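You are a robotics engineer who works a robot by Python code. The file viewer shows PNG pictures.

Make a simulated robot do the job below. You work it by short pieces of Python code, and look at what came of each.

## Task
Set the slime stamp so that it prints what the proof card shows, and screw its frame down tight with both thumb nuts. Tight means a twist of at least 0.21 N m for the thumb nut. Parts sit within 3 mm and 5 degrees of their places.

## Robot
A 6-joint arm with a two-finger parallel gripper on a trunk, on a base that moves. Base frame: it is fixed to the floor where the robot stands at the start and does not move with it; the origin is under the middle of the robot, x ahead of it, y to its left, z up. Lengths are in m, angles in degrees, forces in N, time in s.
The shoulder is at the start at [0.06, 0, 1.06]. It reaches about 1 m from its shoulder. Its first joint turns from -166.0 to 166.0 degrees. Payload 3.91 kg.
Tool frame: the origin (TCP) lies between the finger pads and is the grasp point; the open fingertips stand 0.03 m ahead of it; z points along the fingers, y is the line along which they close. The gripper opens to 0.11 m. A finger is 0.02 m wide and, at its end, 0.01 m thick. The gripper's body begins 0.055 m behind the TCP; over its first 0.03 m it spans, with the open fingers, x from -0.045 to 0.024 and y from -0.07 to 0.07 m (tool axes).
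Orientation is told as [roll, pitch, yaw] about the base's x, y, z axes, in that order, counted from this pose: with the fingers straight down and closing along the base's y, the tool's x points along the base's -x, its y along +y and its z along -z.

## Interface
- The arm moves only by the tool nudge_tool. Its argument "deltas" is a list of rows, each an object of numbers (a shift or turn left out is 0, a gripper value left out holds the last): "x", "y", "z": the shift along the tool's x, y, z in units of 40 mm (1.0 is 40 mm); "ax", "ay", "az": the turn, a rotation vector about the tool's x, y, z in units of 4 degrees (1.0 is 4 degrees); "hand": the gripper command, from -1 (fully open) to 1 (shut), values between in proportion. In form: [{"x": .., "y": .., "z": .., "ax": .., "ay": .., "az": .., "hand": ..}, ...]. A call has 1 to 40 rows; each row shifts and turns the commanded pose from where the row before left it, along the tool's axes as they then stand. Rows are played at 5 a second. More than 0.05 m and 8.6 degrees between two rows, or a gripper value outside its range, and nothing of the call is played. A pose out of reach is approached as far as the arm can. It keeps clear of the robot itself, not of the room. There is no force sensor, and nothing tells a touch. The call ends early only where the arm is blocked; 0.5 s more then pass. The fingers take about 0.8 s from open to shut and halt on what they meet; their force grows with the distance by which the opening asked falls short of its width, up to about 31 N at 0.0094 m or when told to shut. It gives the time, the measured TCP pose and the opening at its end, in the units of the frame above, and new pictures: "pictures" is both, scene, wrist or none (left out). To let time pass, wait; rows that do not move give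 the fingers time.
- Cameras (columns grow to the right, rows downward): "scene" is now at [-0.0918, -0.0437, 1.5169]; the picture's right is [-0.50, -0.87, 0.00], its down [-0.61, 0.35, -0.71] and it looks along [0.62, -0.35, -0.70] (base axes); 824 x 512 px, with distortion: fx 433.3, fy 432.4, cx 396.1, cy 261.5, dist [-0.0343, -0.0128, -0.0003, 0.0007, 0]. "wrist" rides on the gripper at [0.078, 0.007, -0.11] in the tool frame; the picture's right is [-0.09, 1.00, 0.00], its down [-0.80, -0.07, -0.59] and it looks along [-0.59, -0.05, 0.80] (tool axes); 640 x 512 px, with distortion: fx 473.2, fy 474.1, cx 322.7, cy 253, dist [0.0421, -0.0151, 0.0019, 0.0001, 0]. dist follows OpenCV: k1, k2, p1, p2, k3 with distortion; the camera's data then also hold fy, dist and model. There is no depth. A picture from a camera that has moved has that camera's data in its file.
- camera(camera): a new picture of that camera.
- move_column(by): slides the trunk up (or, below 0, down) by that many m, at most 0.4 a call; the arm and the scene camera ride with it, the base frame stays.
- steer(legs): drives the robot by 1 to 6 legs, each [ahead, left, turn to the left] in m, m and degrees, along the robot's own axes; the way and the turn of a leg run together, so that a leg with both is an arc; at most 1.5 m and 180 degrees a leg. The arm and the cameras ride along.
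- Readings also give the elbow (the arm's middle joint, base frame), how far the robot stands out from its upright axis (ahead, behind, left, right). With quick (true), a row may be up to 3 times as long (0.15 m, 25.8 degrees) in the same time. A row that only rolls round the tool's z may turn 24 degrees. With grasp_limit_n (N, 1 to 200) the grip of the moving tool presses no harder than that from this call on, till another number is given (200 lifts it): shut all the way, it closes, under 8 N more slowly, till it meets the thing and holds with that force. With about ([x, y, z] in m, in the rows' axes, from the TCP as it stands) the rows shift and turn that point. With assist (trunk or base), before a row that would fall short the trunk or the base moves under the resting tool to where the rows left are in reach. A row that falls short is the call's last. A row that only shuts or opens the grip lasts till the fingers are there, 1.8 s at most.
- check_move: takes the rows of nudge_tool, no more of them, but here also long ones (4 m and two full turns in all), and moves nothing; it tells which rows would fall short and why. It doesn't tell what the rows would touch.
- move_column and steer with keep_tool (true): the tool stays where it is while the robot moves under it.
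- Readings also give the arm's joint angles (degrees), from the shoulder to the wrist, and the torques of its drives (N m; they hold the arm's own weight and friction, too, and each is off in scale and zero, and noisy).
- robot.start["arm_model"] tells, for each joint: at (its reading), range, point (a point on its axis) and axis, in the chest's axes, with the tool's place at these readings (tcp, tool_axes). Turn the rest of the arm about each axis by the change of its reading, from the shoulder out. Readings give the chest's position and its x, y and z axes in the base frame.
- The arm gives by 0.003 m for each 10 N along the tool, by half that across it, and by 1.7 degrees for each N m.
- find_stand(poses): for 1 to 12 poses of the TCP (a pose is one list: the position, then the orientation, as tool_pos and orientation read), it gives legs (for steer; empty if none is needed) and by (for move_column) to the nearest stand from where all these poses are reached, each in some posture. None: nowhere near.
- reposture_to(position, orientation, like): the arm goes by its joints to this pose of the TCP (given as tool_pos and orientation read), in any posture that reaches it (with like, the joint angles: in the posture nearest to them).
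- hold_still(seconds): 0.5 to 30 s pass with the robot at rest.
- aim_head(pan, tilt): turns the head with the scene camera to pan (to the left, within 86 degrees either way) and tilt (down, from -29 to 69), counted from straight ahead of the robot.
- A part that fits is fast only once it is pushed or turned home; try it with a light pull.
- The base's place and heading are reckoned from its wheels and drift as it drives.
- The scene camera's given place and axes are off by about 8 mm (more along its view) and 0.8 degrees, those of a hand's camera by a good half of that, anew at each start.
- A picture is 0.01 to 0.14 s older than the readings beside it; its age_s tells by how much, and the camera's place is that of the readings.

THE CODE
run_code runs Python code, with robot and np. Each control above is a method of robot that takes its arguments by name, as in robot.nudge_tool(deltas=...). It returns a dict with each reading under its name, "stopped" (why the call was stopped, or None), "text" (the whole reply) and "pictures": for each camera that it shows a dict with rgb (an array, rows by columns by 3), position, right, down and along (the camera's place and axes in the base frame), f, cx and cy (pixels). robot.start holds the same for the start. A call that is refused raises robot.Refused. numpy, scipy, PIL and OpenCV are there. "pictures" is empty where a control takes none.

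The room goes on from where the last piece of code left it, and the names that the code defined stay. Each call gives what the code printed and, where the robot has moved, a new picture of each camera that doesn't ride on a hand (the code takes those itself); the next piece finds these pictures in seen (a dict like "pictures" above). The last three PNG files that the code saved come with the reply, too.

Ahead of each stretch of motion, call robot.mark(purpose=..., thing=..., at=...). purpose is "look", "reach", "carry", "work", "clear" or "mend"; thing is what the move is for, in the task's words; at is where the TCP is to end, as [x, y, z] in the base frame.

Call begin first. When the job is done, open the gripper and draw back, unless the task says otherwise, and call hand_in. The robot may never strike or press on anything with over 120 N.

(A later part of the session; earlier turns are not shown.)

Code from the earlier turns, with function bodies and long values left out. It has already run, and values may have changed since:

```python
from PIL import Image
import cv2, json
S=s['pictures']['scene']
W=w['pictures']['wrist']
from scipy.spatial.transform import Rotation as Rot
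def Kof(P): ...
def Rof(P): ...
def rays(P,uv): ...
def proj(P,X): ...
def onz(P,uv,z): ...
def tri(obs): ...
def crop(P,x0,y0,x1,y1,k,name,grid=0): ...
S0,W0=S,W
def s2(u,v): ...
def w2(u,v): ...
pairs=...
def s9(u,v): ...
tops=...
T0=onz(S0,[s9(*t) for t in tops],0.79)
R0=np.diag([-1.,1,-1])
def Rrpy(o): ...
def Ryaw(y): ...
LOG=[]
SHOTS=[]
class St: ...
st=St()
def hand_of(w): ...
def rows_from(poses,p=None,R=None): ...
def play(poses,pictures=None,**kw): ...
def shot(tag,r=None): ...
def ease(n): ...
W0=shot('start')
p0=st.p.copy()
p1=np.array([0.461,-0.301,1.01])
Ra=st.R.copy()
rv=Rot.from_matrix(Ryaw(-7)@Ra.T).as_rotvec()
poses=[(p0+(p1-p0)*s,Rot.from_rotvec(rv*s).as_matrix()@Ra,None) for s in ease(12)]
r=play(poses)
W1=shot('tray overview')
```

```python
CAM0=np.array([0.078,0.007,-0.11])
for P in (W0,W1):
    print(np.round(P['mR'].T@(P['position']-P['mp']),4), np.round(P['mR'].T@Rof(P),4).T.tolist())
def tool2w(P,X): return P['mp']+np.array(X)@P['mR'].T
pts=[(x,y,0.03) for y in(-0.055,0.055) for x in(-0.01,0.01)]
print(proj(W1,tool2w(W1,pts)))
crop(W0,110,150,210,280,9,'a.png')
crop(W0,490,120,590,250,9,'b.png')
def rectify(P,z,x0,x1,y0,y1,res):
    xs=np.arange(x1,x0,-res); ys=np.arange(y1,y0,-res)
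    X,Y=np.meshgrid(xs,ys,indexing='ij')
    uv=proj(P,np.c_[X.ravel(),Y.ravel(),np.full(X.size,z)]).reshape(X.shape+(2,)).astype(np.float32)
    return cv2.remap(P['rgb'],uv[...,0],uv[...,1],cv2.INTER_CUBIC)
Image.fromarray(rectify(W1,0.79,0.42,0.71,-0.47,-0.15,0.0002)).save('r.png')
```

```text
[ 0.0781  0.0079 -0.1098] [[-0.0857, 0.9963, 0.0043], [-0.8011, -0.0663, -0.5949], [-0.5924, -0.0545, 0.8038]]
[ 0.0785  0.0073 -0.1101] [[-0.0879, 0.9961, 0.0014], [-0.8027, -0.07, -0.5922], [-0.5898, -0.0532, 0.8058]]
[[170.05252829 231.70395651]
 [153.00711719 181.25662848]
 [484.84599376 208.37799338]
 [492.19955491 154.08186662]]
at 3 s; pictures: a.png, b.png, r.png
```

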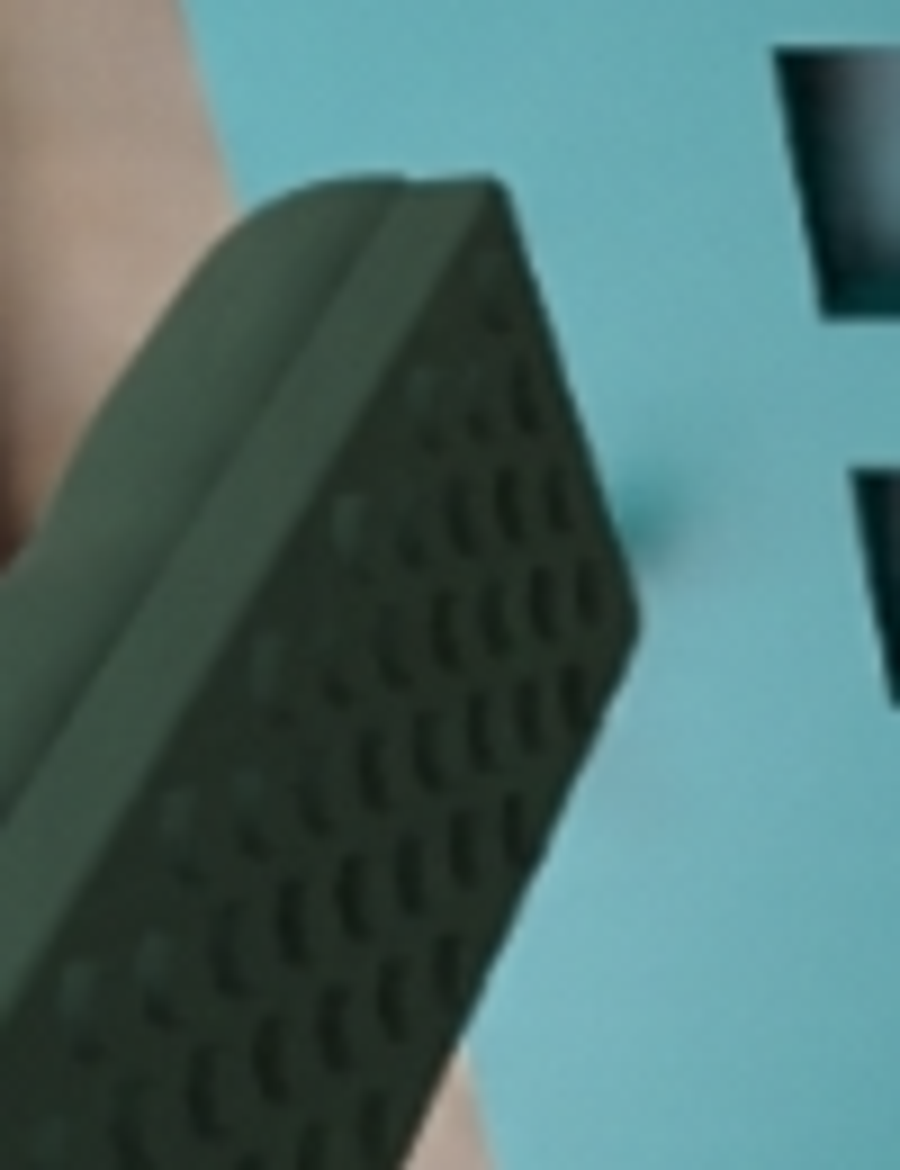

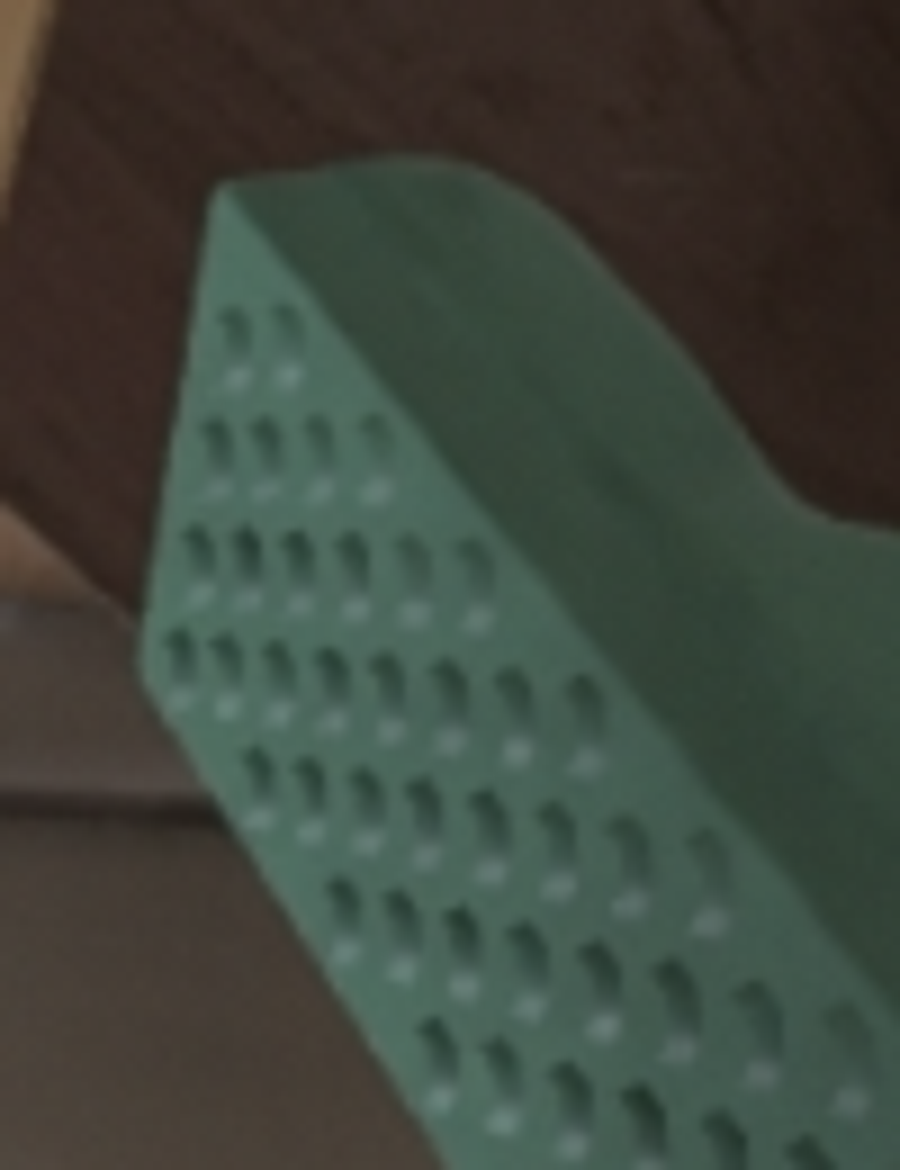

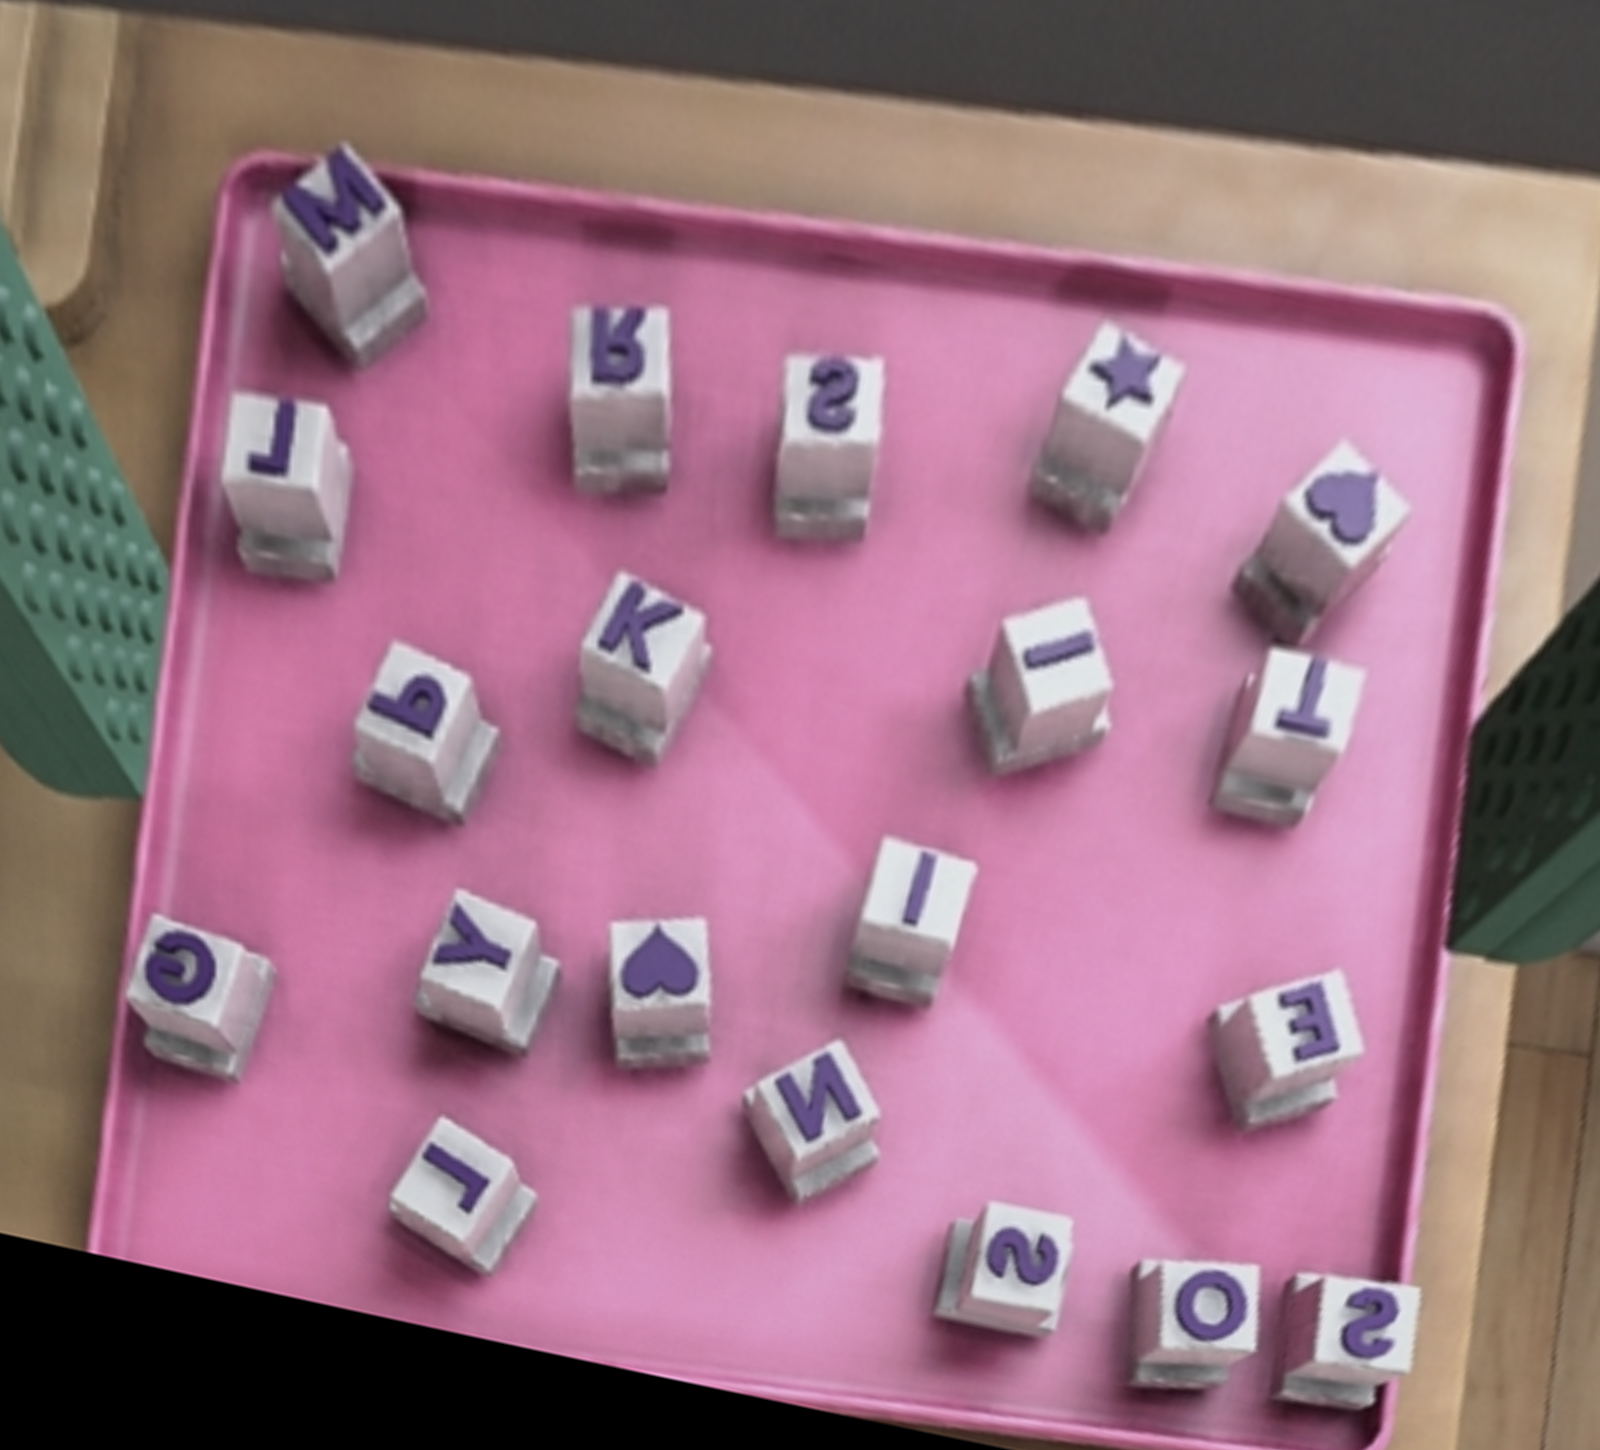

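```python
src=r'''
import numpy as np, cv2
from scipy.spatial.transform import Rotation as Rot
from scipy.ndimage import map_coordinates, gaussian_filter
from scipy.optimize import least_squares
from PIL import Image, ImageDraw
KW=np.array([[473.2,0,322.7],[0,474.1,253.0],[0,0,1.]]); DW=np.array([0.0421,-0.0151,0.0019,0.0001,0.])
def pj(C,X):
    c,R=C; Y=(np.asarray(X)-c)@R; x=Y[...,0]/Y[...,2]; y=Y[...,1]/Y[...,2]; r2=x*x+y*y
    k=1+DW[0]*r2+DW[1]*r2*r2
    xd=x*k+2*DW[2]*x*y+DW[3]*(r2+2*x*x); yd=y*k+DW[2]*(r2+2*y*y)+2*DW[3]*x*y
    return np.stack([KW[0,0]*xd+KW[0,2],KW[1,1]*yd+KW[1,2]],-1)
def ray(C,uv):
    n=cv2.undistortPoints(np.array(uv,float).reshape(-1,1,2),KW,DW).reshape(-1,2)
    d=np.c_[n,np.ones(len(n))]@C[1].T; return d/np.linalg.norm(d,axis=1)[:,None]
def hitz(C,uv,z):
    d=ray(C,uv); return C[0]+d*((z-C[0][2])/d[:,2])[:,None]
def Rz(a): a=np.radians(a); return np.array([[np.cos(a),-np.sin(a),0],[np.sin(a),np.cos(a),0],[0,0,1.]])
def rv(v): return Rot.from_rotvec(np.radians(v)).as_matrix()
def boxhit(o,X,lo,hi,eps=3e-4):
    d=X-o; L=np.linalg.norm(d,axis=1); d=d/L[:,None]
    with np.errstate(divide='ignore',invalid='ignore'):
        t1=(lo-o)/d; t2=(hi-o)/d
    tn=np.minimum(t1,t2).max(1); tf=np.maximum(t1,t2).min(1)
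    return (tf>tn+1e-5)&(tn<L-eps)&(tf>0)
def piece_edges(D):
    bu,bv,H,fu,hf=D[:5]; s=-(H-hf); E=[]
    for a in (-1,1):
        E.append(((a*bu,-bv,0),(a*bu,bv,0),'top')); E.append(((-bu,a*bv,0),(bu,a*bv,0),'top'))
        E.append(((a*fu,-bv,s),(a*fu,bv,s),'sh')); E.append(((a*bu,-bv,s),(a*bu,bv,s),'in'))
        E.append(((a*fu,-bv,-H),(a*fu,bv,-H),'bot')); E.append(((-fu,a*bv,-H),(fu,a*bv,-H),'bot'))
        for b in (-1,1):
            E.append(((a*bu,b*bv,0),(a*bu,b*bv,s),'vert')); E.append(((a*fu,b*bv,s),(a*fu,b*bv,-H),'fv')); E.append(((a*bu,b*bv,s),(a*fu,b*bv,s),'ss'))
    return np.array([e[0] for e in E],float),np.array([e[1] for e in E],float),[e[2] for e in E]
def piece_boxes(D,m=0):
    bu,bv,H,fu,hf=D[:5]
    return [(np.array([-bu-m,-bv-m,-H]),np.array([bu+m,bv+m,m])),(np.array([-fu-m,-bv-m,-H]),np.array([fu+m,bv+m,-H+hf+m]))]
def bed_edges(B):
    hu,hv,pu,pv=B[:4]; A=[];Bb=[];N=[]
    for i in range(3):
        for j in range(6):
            cu=(1-i)*pu; cv_=(j-2.5)*pv
            for a in (-1,1):
                A.append((cu+a*hu,cv_-hv,0));Bb.append((cu+a*hu,cv_+hv,0));N.append((i,j,a,0))
                A.append((cu-hu,cv_+a*hv,0));Bb.append((cu+hu,cv_+a*hv,0));N.append((i,j,0,a))
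    return np.array(A,float),np.array(Bb,float),N
def fimg(P):
    if 'fl' not in P: P['fl']=P['rgb'].astype(float)
    return P['fl']
def search(P,uv,tn,rng,thr=5.,sig=None,pol=None):
    im=fimg(P); n=np.c_[-tn[:,1],tn[:,0]]
    s=np.arange(-rng-1.5,rng+1.51,0.25); al=np.array([-1.,0,1])
    G=uv[:,None,None,:]+s[None,:,None,None]*n[:,None,None,:]+al[None,None,:,None]*tn[:,None,None,:]
    if 'sp' not in P:
        from scipy.ndimage import spline_filter
        P['sp']=[spline_filter(im[...,c],3).astype(np.float32) for c in range(3)]
    pr=np.stack([map_coordinates(P['sp'][c],[G[...,1],G[...,0]],order=3,prefilter=False,mode='nearest').mean(2) for c in range(3)],-1)
    dg=(pr[:,4:]-pr[:,:-4]); g=np.sqrt((dg**2).mean(-1)); sc=s[2:-2]
    pk=(g[:,1:-1]>=g[:,:-2])&(g[:,1:-1]>g[:,2:])&(np.abs(sc[1:-1])<=rng)
    if pol is not None: pk&=(dg.mean(-1)[:,1:-1]*pol[:,None]>0)
    w=np.exp(-0.5*(sc[1:-1]/(sig or rng*0.7))**2)
    sco=np.where(pk,g[:,1:-1]*w,0); k=sco.argmax(1)+1; I=np.arange(len(uv))
    a,b,c=g[I,k-1],g[I,k],g[I,k+1]; den=np.where(np.abs(a-2*b+c)<1e-9,-1e-9,a-2*b+c)
    off=sc[k]+0.25*np.clip(0.5*(a-c)/den,-1,1)
    ok=(sco.max(1)>0)&(b>thr)
    return uv+off[:,None]*n,n,ok,b
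def samples(C,A,B,step=2.5,trim=2.0):
    a=pj(C,A); b=pj(C,B); L=np.linalg.norm(b-a,axis=1); idx=[];t=[]
    for i,l in enumerate(L):
        if not np.isfinite(l) or l<2*trim+1 or l>900: continue
        m=max(1,int((l-2*trim)/step)); tt=(trim+(np.arange(m)+.5)*(l-2*trim)/m)/l
        idx+= [i]*m; t+=list(tt)
    return np.array(idx,int),np.array(t)
def draw(P,segs,box,k,name,pts=None):
    x0,y0,x1,y1=[int(v) for v in box]; x0=max(x0,0);y0=max(y0,0);x1=min(x1,P['rgb'].shape[1]);y1=min(y1,P['rgb'].shape[0])
    im=Image.fromarray(P['rgb'][y0:y1,x0:x1]).resize(((x1-x0)*k,(y1-y0)*k),Image.BICUBIC); d=ImageDraw.Draw(im)
    f=lambda p:((p[0]-x0+.5)*k-.5,(p[1]-y0+.5)*k-.5)
    for uv,col in segs:
        for p in uv:
            q=f(p); d.ellipse([q[0]-1,q[1]-1,q[0]+1,q[1]+1],fill=col)
    if name: im.save(name)
    return im
'''
open('geo.py','w').write(src); exec(src)
# nominal mount (camera axes in tool frame), averaged from both pictures
RC0=Rot.from_matrix([P['mR'].T@Rof(P) for P in (W0,W1)]).mean().as_matrix()
print(RC0.T)
CAM0=np.array([0.0783,0.0075,-0.11])
FT=np.array([(0.01,-0.05505,0.03),(-0.01,-0.05505,0.03),(0.01,0.05505,0.03),(-0.01,0.05505,0.03)])
FU=np.array([(165.1,169.3),(180.7,219.0),(513.8,140.1),(504.9,194.0)])
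def f(x): return np.r_[(pj((CAM0+x[:3]*1e-3,rv(x[3:6])@RC0),FT*[1+x[6],1,1])-FU).ravel()/0.5,x[:3]/5,x[3:6]/0.4,x[6]/0.05]
r=least_squares(f,np.zeros(7)); print(np.round(r.x,2),np.round(r.fun,1))
MOUNT=r.x[:6].copy()
ims=[]
RR=rectify(W1,0.79,0.42,0.71,-0.47,-0.15,0.0002)
PX=dict(M=(335,202),L1=(273,438),R=(620,350),S1=(832,397),star=(1125,373),H2=(1343,505),K=(648,627),P=(412,703),I1=(1057,652),T=(1308,700),I2=(918,888),G=(185,968),Y=(482,948),H1=(660,962),N=(820,1097),E=(1303,1022),L2=(455,1178),S2=(1022,1257),O=(1208,1305),S3=(1366,1323))
sheet=Image.new('RGB',(1500,1200))
for i,(k,(c,r_)) in enumerate(PX.items()):
    sheet.paste(Image.fromarray(RR[r_-75:r_+75,c-75:c+75]).resize((300,300),Image.BICUBIC),(i%5*300,i//5*300))
sheet.save('r.png')
```

```text
[[-0.08681782  0.99622005  0.00287767]
 [-0.80191359 -0.06817006 -0.59353807]
 [-0.59109835 -0.05383732  0.80480077]]
[-4.37 -5.46  1.01 -0.04 -0.08  0.18 -0.05] [-0.3 -0.2  0.3  0.  -0.2  0.1  0.2  0.1 -0.9 -1.1  0.2 -0.1 -0.2  0.5
 -1. ]
at 3 s; pictures: r.png
```

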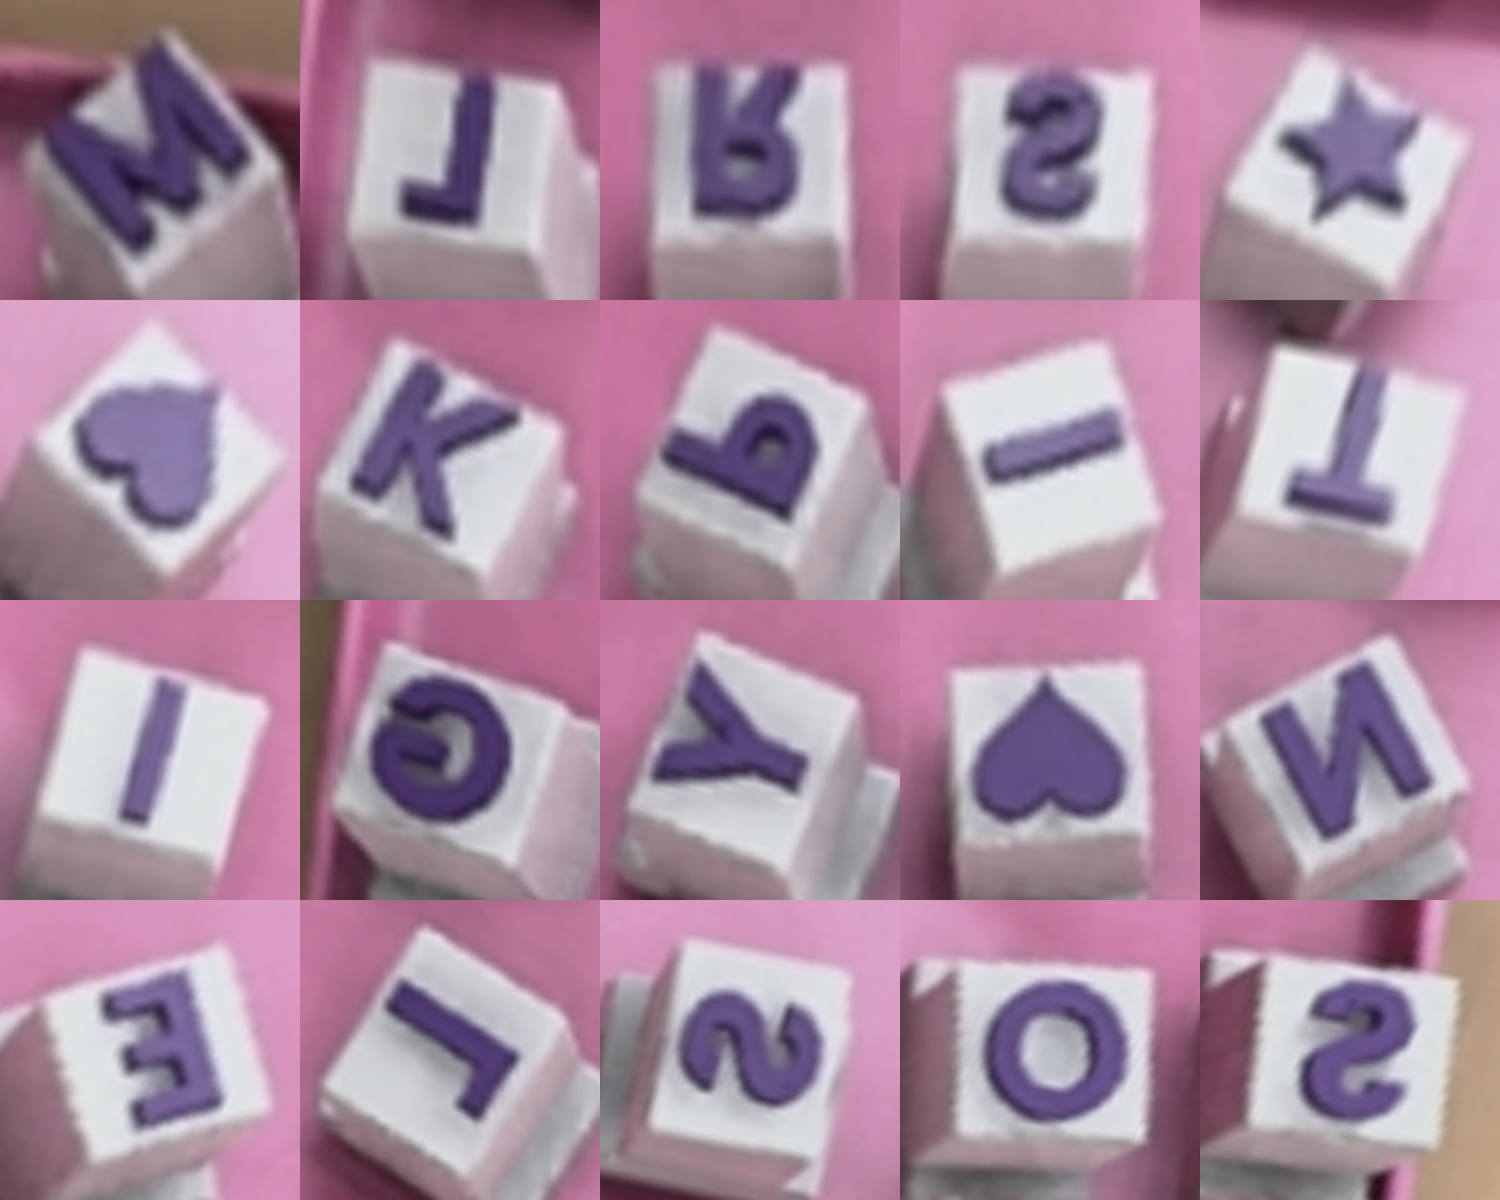

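```python
UP=dict(M=34,L1=-7,R=180,S1=-2,star=152,H2=136,K=151.5,P=-115.6,I1=-74,T=167,I2=-13,G=-20,Y=66,H1=-178,N=27,E=15,L2=59,S2=79,O=-3,S3=-6)
def toolpose(P):
    Rt=Rof(P)@RC0.T; return P['position']-Rt@CAM0,Rt
def cam(P,m=None,d=None):
    m=MOUNT if m is None else m
    p,R=toolpose(P); d=P.get('d',np.zeros(6)) if d is None else d
    p=p+d[:3]*1e-3; R=rv(d[3:])@R
    return p+R@(CAM0+m[:3]*1e-3),R@rv(m[3:6])@RC0
def camT(m=None):
    m=MOUNT if m is None else m
    return CAM0+m[:3]*1e-3,rv(m[3:6])@RC0
def tri2(obs):
    A=np.zeros((3,3));b=np.zeros(3)
    for C,uv in obs:
        d=ray(C,uv)[0];M=np.eye(3)-np.outer(d,d);A+=M;b+=M@C[0]
    X=np.linalg.solve(A,b); return X,[np.round(pj(C,X)-uv,1) for C,uv in obs]
w6=lambda u,v:((u+.5)/6-.5,130+(v+.5)/6-.5)
rp=lambda c,r_:proj(W1,[0.71-r_*0.0002,-0.15-c*0.0002,0.79])[0]
w3=lambda u,v:((u+.5)/3-.5,(v+.5)/3-.5)
print(tri2([(cam(W0),w6(422,238)),(cam(W1),rp(155,912))]),tri2([(cam(W0),w6(422,238)),(cam(W1),rp(128,1000))]))
print(tri2([(cam(W0),w6(262,610)),(cam(W1),rp(357,725))]),tri2([(cam(W0),w6(260,715)),(cam(W1),rp(397,640))]))
```

```text
(array([ 0.5287452 , -0.18469171,  0.77777513]), [array([2. , 9.5]), array([ -1.2, -10.9])]) (array([ 0.5174995 , -0.1795809 ,  0.78288666]), [array([-0.2, -0.7]), array([0.1, 0.8])])
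(array([ 0.57333947, -0.22641705,  0.78246966]), [array([-0.1, -0.3]), array([0.1, 0.3])]) (array([ 0.59094473, -0.23461623,  0.78260796]), [array([-0.1, -0.6]), array([0.1, 0.6])])
at 3 s; pictures: none, as the robot has not moved
```

```python
ZT=0.7826
D=np.array([0.0088,0.0097,0.024,0.012,0.007])
PC={}
for k,(c,r_) in PX.items():
    X=hitz(cam(W1),rp(c,r_),ZT)[0]; PC[k]=np.array([X[0],X[1],UP[k]],float)
def hand_mask(P,X,C):
    # True where the gripper hides world points X
    CT=camT(); Rt=C[1]@CT[1].T; pt=C[0]-Rt@CT[0]; Y=(X-pt)@Rt; w=P['width']/2; h=np.zeros(len(X),bool)
    for s in (-1,1):
        for (ya,yb,za,zb,xx) in ((w-0.0005,w+0.0125,-0.06,0.031,0.0108),(w-0.0005,w+0.021,-0.06,0.008,0.013),(w-0.0005,w+0.03,-0.06,-0.03,0.016)):
            lo=np.array([-xx,min(s*ya,s*yb),za]);hi=np.array([xx,max(s*ya,s*yb),zb]); h|=boxhit(CT[0],Y,lo,hi)
    uv=pj(C,X); h|=uv[:,1]>328-uv[:,0]*0.062
    h|=(uv[:,0]<4)|(uv[:,0]>635)|(uv[:,1]<4)|(((X-C[0])@C[1][:,2])<0.03)
    return h
def ppose(v,z=None): return np.array([v[0],v[1],ZT if z is None else z]),Rz(v[2])
def piece_obs(P,C,pose,others,rng,kinds=None,Dd=None,mask=True):
    Dd=D if Dd is None else Dd
    A,B,kd=piece_edges(Dd); o,R=pose
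    idx,t=samples(C,A@R.T+o,B@R.T+o)
    if len(idx)==0: return None
    Xl=A[idx]+(B-A)[idx]*t[:,None]; X=Xl@R.T+o
    hid=hand_mask(P,X,C) if mask else np.zeros(len(X),bool)
    cl=(C[0]-o)@R
    for lo,hi in piece_boxes(Dd): hid|=boxhit(cl,Xl,lo,hi,eps=2e-5)
    for (o2,R2) in others:
        if np.linalg.norm(o2-o)>0.09: continue
        for lo,hi in piece_boxes(Dd,0.0012): hid|=boxhit((C[0]-o2)@R2,(X-o2)@R2,lo,hi)
    if kinds: hid|=np.array([kd[i] not in kinds for i in idx])
    idx,t,X=idx[~hid],t[~hid],X[~hid]
    if len(idx)<3: return None
    uv=pj(C,X); tn=pj(C,X+((B-A)[idx]@R.T)*0.01)-uv; tn/=np.linalg.norm(tn,axis=1)[:,None]
    m,n,ok,g=search(P,uv,tn,rng)
    return dict(idx=idx[ok],t=t[ok],m=m[ok],n=n[ok],g=g[ok],all=uv,kind=np.array(kd)[idx[ok]])
def piece_res(ob,C,pose,Dd):
    A,B,_=piece_edges(Dd); o,R=pose
    X=(A[ob['idx']]+(B-A)[ob['idx']]*ob['t'][:,None])@R.T+o
    return ((pj(C,X)-ob['m'])*ob['n']).sum(1)
def fit_piece(P,k,rngs=(4,3,2,1.5),kinds=None,v0=None):
    C=cam(P); v=PC[k].copy() if v0 is None else v0.copy(); oth=[ppose(PC[j]) for j in PC if j!=k]
    for rng in rngs:
        ob=piece_obs(P,C,ppose(v),oth,rng,kinds)
        if ob is None or len(ob['idx'])<10: return None
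        r=least_squares(lambda x:np.r_[piece_res(ob,C,ppose(v+x*[1e-3,1e-3,1]),D),x*0.05],np.zeros(3),loss='cauchy',f_scale=max(0.4,rng/4)); v=v+r.x*[1e-3,1e-3,1]
    return v,np.median(np.abs(r.fun)),len(ob['idx'])
for k in PC:
    v,e,n=fit_piece(W1,k,kinds=('top',),rngs=(3,2,1.5)); PC[k]=v
def show_pieces(P,box,kk,name,keys=None):
    C=cam(P); segs=[]
    for k in (keys or PC):
        ob=piece_obs(P,C,ppose(PC[k]),[ppose(PC[j]) for j in PC if j!=k],1.5)
        if ob: segs.append((ob['all'],(0,255,0)))
    return draw(P,segs,box,kk,name)
for it,rng in enumerate((2.5,2,1.5,1.5)):
    C=cam(W1); keys=list(PC); obs={k:piece_obs(W1,C,ppose(PC[k]),[ppose(PC[j]) for j in PC if j!=k],rng) for k in keys}
    def f(x): return np.concatenate([piece_res(obs[k],C,ppose(PC[k]+x[5+3*i:8+3*i]*[1e-3,1e-3,1]),D+x[:5]*1e-3) for i,k in enumerate(keys)])
    r=least_squares(f,np.zeros(5+3*len(keys)),loss='cauchy',f_scale=0.5,max_nfev=15)
    D=D+r.x[:5]*1e-3
    for i,k in enumerate(keys): PC[k]=PC[k]+r.x[5+3*i:8+3*i]*[1e-3,1e-3,1]
    print(np.round(D*1e3,2),np.median(np.abs(r.fun)))
for k in PC: print(k,np.round(PC[k],4))
show_pieces(W1,(110,10,330,290),6,'a.png'); show_pieces(W1,(320,10,540,290),6,'b.png')
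```

```text
[ 8.77  9.83 24.18 12.7   7.35] 0.24575996920416868
[ 8.79  9.83 24.26 12.83  7.49] 0.22044251827494576
[ 8.81  9.83 24.17 12.87  7.46] 0.2067088486089298
[ 8.81  9.84 24.16 12.87  7.46] 0.20241072990083495
M [ 0.679  -0.2225 39.5646]
L1 [ 0.6313 -0.2097 -8.3273]
R [  0.6494  -0.2804 177.8376]
S1 [ 0.6393 -0.3237 -5.2052]
star [  0.6429  -0.3831 151.7999]
H2 [  0.6174  -0.4287 134.4266]
K [  0.5922  -0.2848 151.55  ]
P [   0.5779   -0.2378 -114.7961]
I1 [  0.5872  -0.3695 -73.3627]
T [  0.5778  -0.4204 165.6714]
I2 [  0.5388  -0.3409 -16.0483]
G [  0.5231  -0.191  -18.3043]
Y [ 0.5272 -0.251  66.8619]
H1 [   0.5242   -0.2881 -177.2449]
N [ 0.4964 -0.3203 28.0045]
E [ 0.5116 -0.42   15.9785]
L2 [ 0.4803 -0.2456 57.6167]
S2 [ 0.4641 -0.3617 79.0446]
O [ 0.4539 -0.3999 -2.112 ]
S3 [ 0.4501 -0.432  -7.5098]
at 3 s; pictures: a.png, b.png
```

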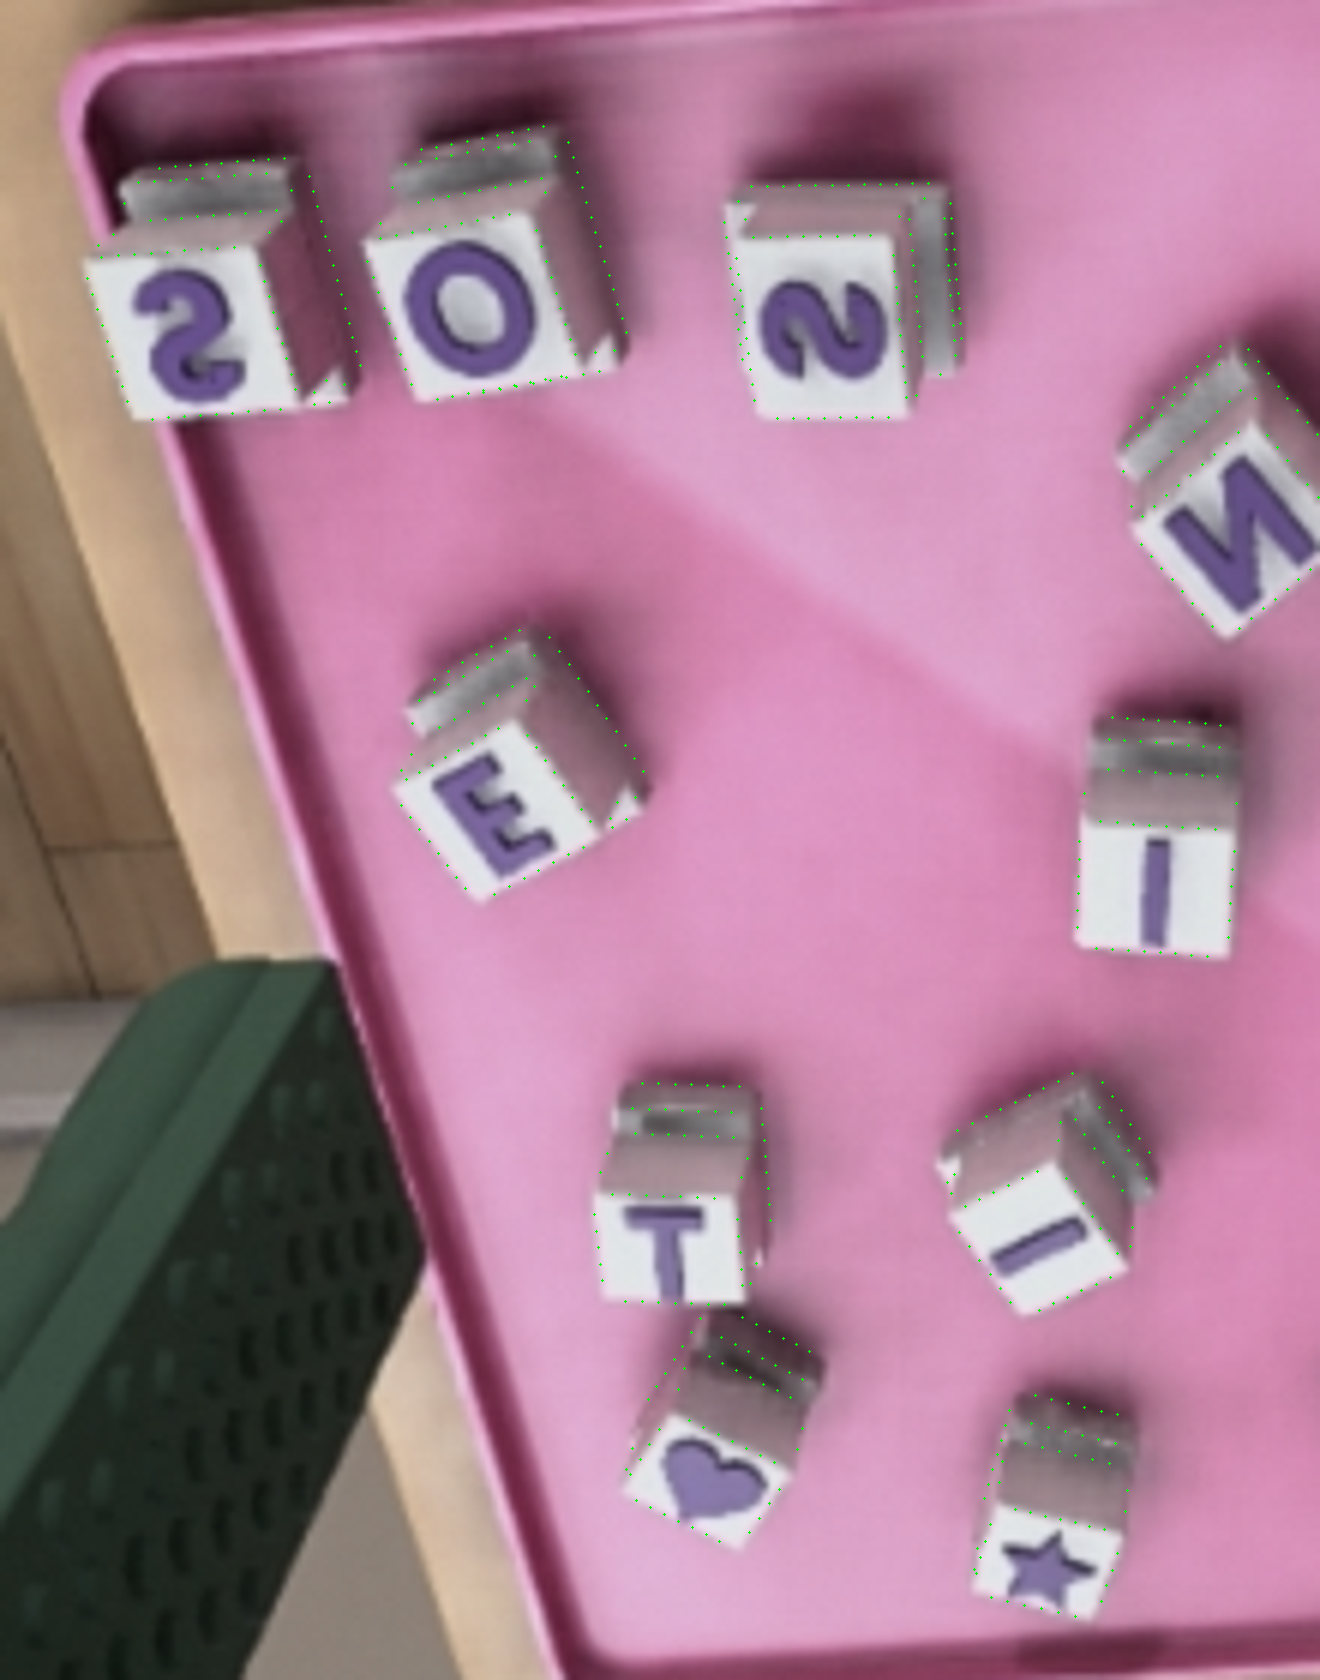

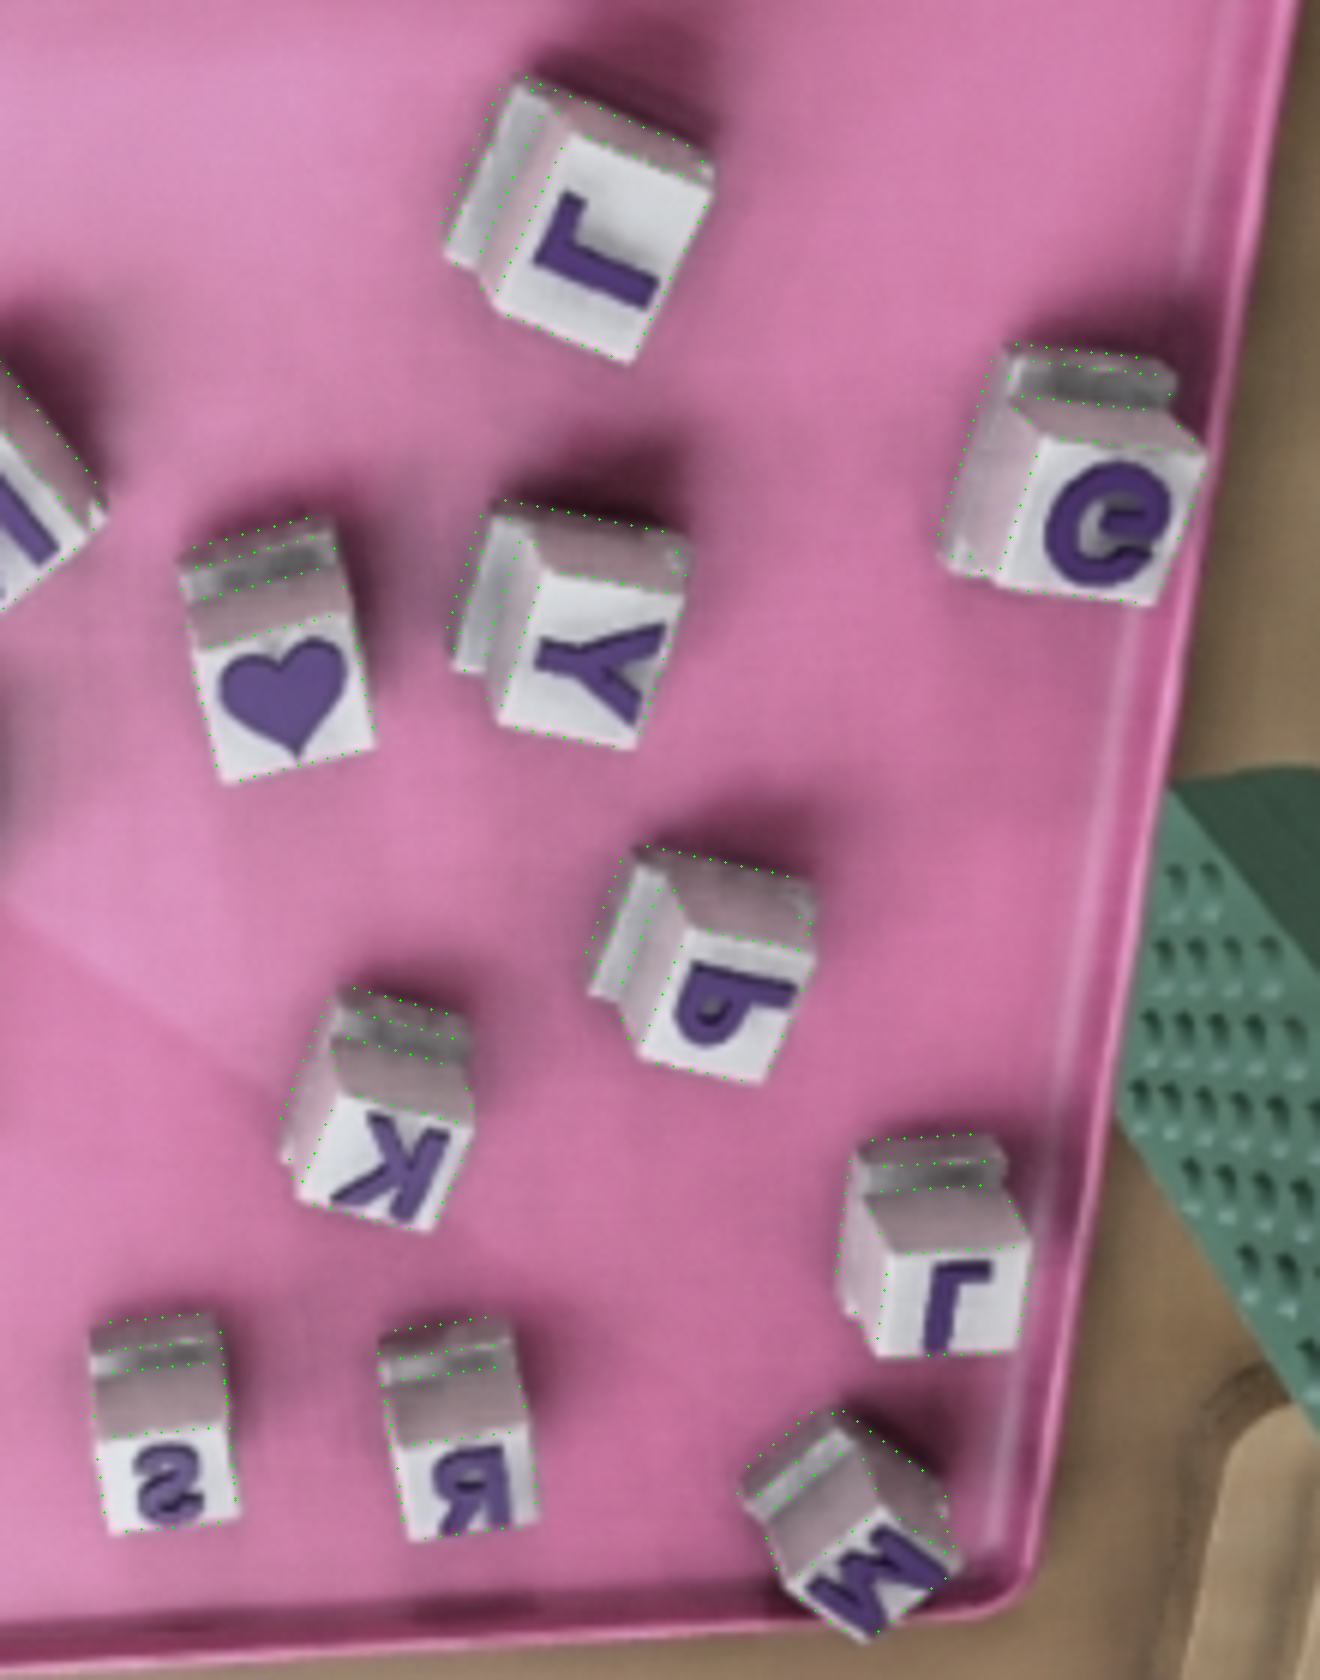

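```python
BD=np.array([0.0135,0.0106,0.042,0.0237]); BP=np.array([0.567,0.0,0.786,-4.5])
def bpose(b=None):
    b=BP if b is None else b
    return b[:3].copy(),Rz(b[3])
w6b=lambda u,v:(180+(u+.5)/6-.5,140+(v+.5)/6-.5)
cs=hitz(cam(W0),[w6b(95,93),w6b(1170,84),w6b(217,760),w6b(1130,754)],0.786); print(cs); BP[:2]=cs.mean(0)[:2]
OCC={}   # (row,col)->name
def cellpose(i,j,b=None,Bd=None):
    Bd=BD if Bd is None else Bd; o,R=bpose(b); return o+R@np.array([(1-i)*Bd[2],(j-2.5)*Bd[3],0]),R
def bed_obs(P,C,rng,others=(),occ=()):
    A,B,N=bed_edges(BD); o,R=bpose(); idx,t=samples(C,A@R.T+o,B@R.T+o,step=3)
    if len(idx)==0: return None
    X=(A[idx]+(B-A)[idx]*t[:,None])@R.T+o; hid=hand_mask(P,X,C)
    hid|=np.array([N[i][:2] in occ for i in idx])
    for (o2,R2) in others:
        for lo,hi in piece_boxes(D,0.0015): hid|=boxhit((C[0]-o2)@R2,(X-o2)@R2,lo,hi)
    idx,t,X=idx[~hid],t[~hid],X[~hid]
    if len(idx)<10: return None
    uv=pj(C,X); tn=pj(C,X+((B-A)[idx]@R.T)*0.01)-uv; tn/=np.linalg.norm(tn,axis=1)[:,None]
    out=np.array([(N[i][2],N[i][3],0.) for i in idx])@R.T; on=pj(C,X+out*1e-3)-uv
    pol=np.sign((on*np.c_[-tn[:,1],tn[:,0]]).sum(1))
    m,n,ok,g=search(P,uv,tn,rng,pol=pol,thr=3)
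    return dict(idx=idx[ok],t=t[ok],m=m[ok],n=n[ok],g=g[ok],all=uv)
def bed_res(ob,C,b,Bd):
    A,B,_=bed_edges(Bd); o,R=bpose(b); X=(A[ob['idx']]+(B-A)[ob['idx']]*ob['t'][:,None])@R.T+o
    return ((pj(C,X)-ob['m'])*ob['n']).sum(1)
for rng in (3,2,1.5):
    C=cam(W0); ob=bed_obs(W0,C,rng)
    r=least_squares(lambda x:bed_res(ob,C,BP+[x[0]*1e-3,x[1]*1e-3,0,x[2]],BD+x[3:]*1e-3),np.zeros(7),loss='cauchy',f_scale=0.5)
    x=r.x; BP=BP+[x[0]*1e-3,x[1]*1e-3,0,x[2]]; BD=BD+x[3:]*1e-3; print(np.round(BP,4),np.round(BD*1e3,2),np.median(abs(r.fun)))
for P in (W0,W1):
    p,R=toolpose(P); print(np.round(p,4),np.round(Rot.from_matrix(R@R0).as_euler('xyz',degrees=True),2))
# card
c9=lambda u,v:(260+(u+.5)/9-.5,140+(v+.5)/9-.5)
print('scene tops vs wrist',np.round((onz(S0,[s9(*t) for t in tops],ZT)[:,:2]-np.array([PC[k][:2] for k in 'M L1 R S1 star H2 T I1 K P I2 E Y H1 N S2 O S3 G L2'.split()])).mean(0),4))
bl,br=onz(S0,[c9(232,897),c9(1108,680)],0.757); print(bl,br)
e=(br-bl)/np.linalg.norm(br-bl)
for b,uv in((bl,c9(52,238)),(br,c9(982,48))):
    d=rays(S0,uv)[0]; t=((b-S0['position'])@e)/(d@e); print('top',S0['position']+t*d)
def rect(v,u0,u1,hv): return (np.array([(u0,-hv,0),(u1,-hv,0),(u1,hv,0),(u0,hv,0)])@Rz(v[2]).T)[:,:2]+v[:2]
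def pdist(A,B):
    def dens(Q): return np.concatenate([Q[i]+(Q[(i+1)%4]-Q[i])*np.linspace(0,1,40)[:,None] for i in range(4)])
    a,b=dens(A),dens(B); d=np.linalg.norm(a[:,None]-b[None],axis=2).min()
    ins=any(cv2.pointPolygonTest((B*1e3).astype(np.float32),tuple(map(float,p*1e3)),False)>0 for p in a[::5])
    return -d if ins else d
for k in PC:
    out=[]
    for j in PC:
        if j!=k and np.linalg.norm(PC[j][:2]-PC[k][:2])<0.06:
            d=min(pdist(rect(PC[k],s*0.009,s*0.027,0.0105),rect(PC[j],-0.009,0.009,0.01)) for s in(-1,1))
            if d<0.01: out.append((j,round(d*1e3,1)))
    print(k,out)
```

```text
[[ 0.51319913 -0.07696213  0.786     ]
 [ 0.5241796   0.06180711  0.786     ]
 [ 0.62249647 -0.08577133  0.786     ]
 [ 0.63379383  0.05314305  0.786     ]]
[ 0.5732 -0.012   0.786  -4.6087] [13.19 10.15 41.77 23.81] 0.09865626103864825
[ 0.5732 -0.012   0.786  -4.61  ] [13.19 10.15 41.77 23.81] 0.10263167408775295
[ 0.5732 -0.012   0.786  -4.61  ] [13.19 10.15 41.77 23.81] 0.10266450482757061
[0.438  0.0339 1.0188] [ 0.11 -0.09  0.06]
[ 0.4609 -0.3016  1.0113] [-0.21  0.09 -6.96]
scene tops vs wrist [0.0062 0.0034]
[ 0.78896837 -0.21065639  0.757     ] [ 0.75078547 -0.48126178  0.757     ]
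top [ 0.92218788 -0.22945389  0.90164591]
top [ 0.84728706 -0.49487832  0.9243161 ]
M []
L1 [('M', np.float64(8.6))]
R []
S1 []
star []
H2 [('T', np.float64(2.9))]
K []
P []
I1 []
T [('H2', np.float64(0.6))]
I2 [('N', np.float64(6.0))]
G []
Y [('H1', np.float64(-0.1))]
H1 [('N', np.float64(7.5))]
N [('H1', np.float64(0.4))]
E []
L2 []
S2 [('O', np.float64(1.1))]
O []
S3 []
at 3 s; pictures: none, as the robot has not moved
```

```python
# the start pose was level (joint readings); re-base my copy of the commanded pose
Rs=Rrpy(robot.start['orientation']); ps=np.array(robot.start['tool_pos']); M_=R0@Rs.T
st.p=ps+M_@(st.p-ps); st.R=M_@st.R; print(st.p)
def sm(t): t=np.clip(t,0,1); return (1-np.cos(np.pi*t))/2
def prof(t,a=0.3):
    t=np.clip(t,0,1); v=1/(1-a)
    f=lambda x:v*(x/2-a/(2*np.pi)*np.sin(np.pi*x/a))
    return np.where(t<a,f(t),np.where(t>1-a,1-f(1-t),v*(t-a/2)))
def yaw_of(R,near):
    y=Rot.from_matrix(R@R0).as_euler('xyz',degrees=True)[2]; return y+360*np.round((near-y)/360)
def path(p1,yaw1,zc=None,n_up=0,lead=0,n_dn=0,lag=0,hand=None,hand_at=(0,1),tilt=None,vmax=0.04,wmax=8.3,nmin=3):
    """one flowing move: rise to zc, travel and turn, come down to p1 (phases overlap)"""
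    p0=st.p.copy(); y0=yaw_of(st.R,st.yaw); p1=np.array(p1,float)
    t0=Rot.from_matrix(Ryaw(y0).T@st.R).as_rotvec(); t1=np.zeros(3) if tilt is None else np.radians(tilt)
    dist=np.linalg.norm((p1-p0)[:2] if zc else p1-p0)
    n2=int(np.ceil(max(dist/vmax,abs(yaw1-y0)/wmax,nmin*0.7)/0.7)); N=lead+n2+lag; out=[]
    for i in range(1,N+1):
        s=float(prof((i-lead)/n2)); p=p0+(p1-p0)*s
        if zc: p[2]=p0[2]+(zc-p0[2])*(sm(i/n_up) if n_up else 1)+(p1[2]-zc)*(sm((i-(N-n_dn))/n_dn) if n_dn else 1)
        R=Ryaw(y0+(yaw1-y0)*s)@Rot.from_rotvec(t0+(t1-t0)*s).as_matrix()
        h=None
        if hand is not None and i>=hand_at[0]*N: h=hand
        out.append((p,R,h))
    return out
def go(poses,yaw1,**kw):
    r=play(poses,**kw); st.yaw=yaw1
    return r
def report(P):
    p,R=toolpose(P); print('cam-derived - cmd mm',np.round((p-P['cp'])*1e3,2),'deg',np.round(np.degrees(Rot.from_matrix(R@P['cR'].T).as_rotvec()),2),'q',P['q'].tolist())
k='P'; yaw=PC[k][2]+90; tgt=[PC[k][0],PC[k][1],0.833]
robot.mark(purpose='reach',thing='type block P',at=tgt)
r=go(path(tgt,yaw,hand=hand_of(0.032),vmax=0.03),yaw)
P=shot('hover P'); report(P)
show_pieces(P,(0,0,640,340),3,'a.png')
```

```text
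[ 0.461      -0.30102903  1.01116803]
t 5.9 pos [0.577, -0.2366, 0.8336] ori [0.1, 0.2, -24.6] w 0.0318 | err mm [-0.9  1.2  0.6] deg [0.17 0.14 0.2 ] stopped None
cam-derived - cmd mm [-0.28 -0.93  0.32] deg [ 0.29 -0.01  0.22] q [18.1, 58.7, 0.0, 75.5, 0.1, 45.9, 6.4]
at 6 s; pictures: scene, a.png
```

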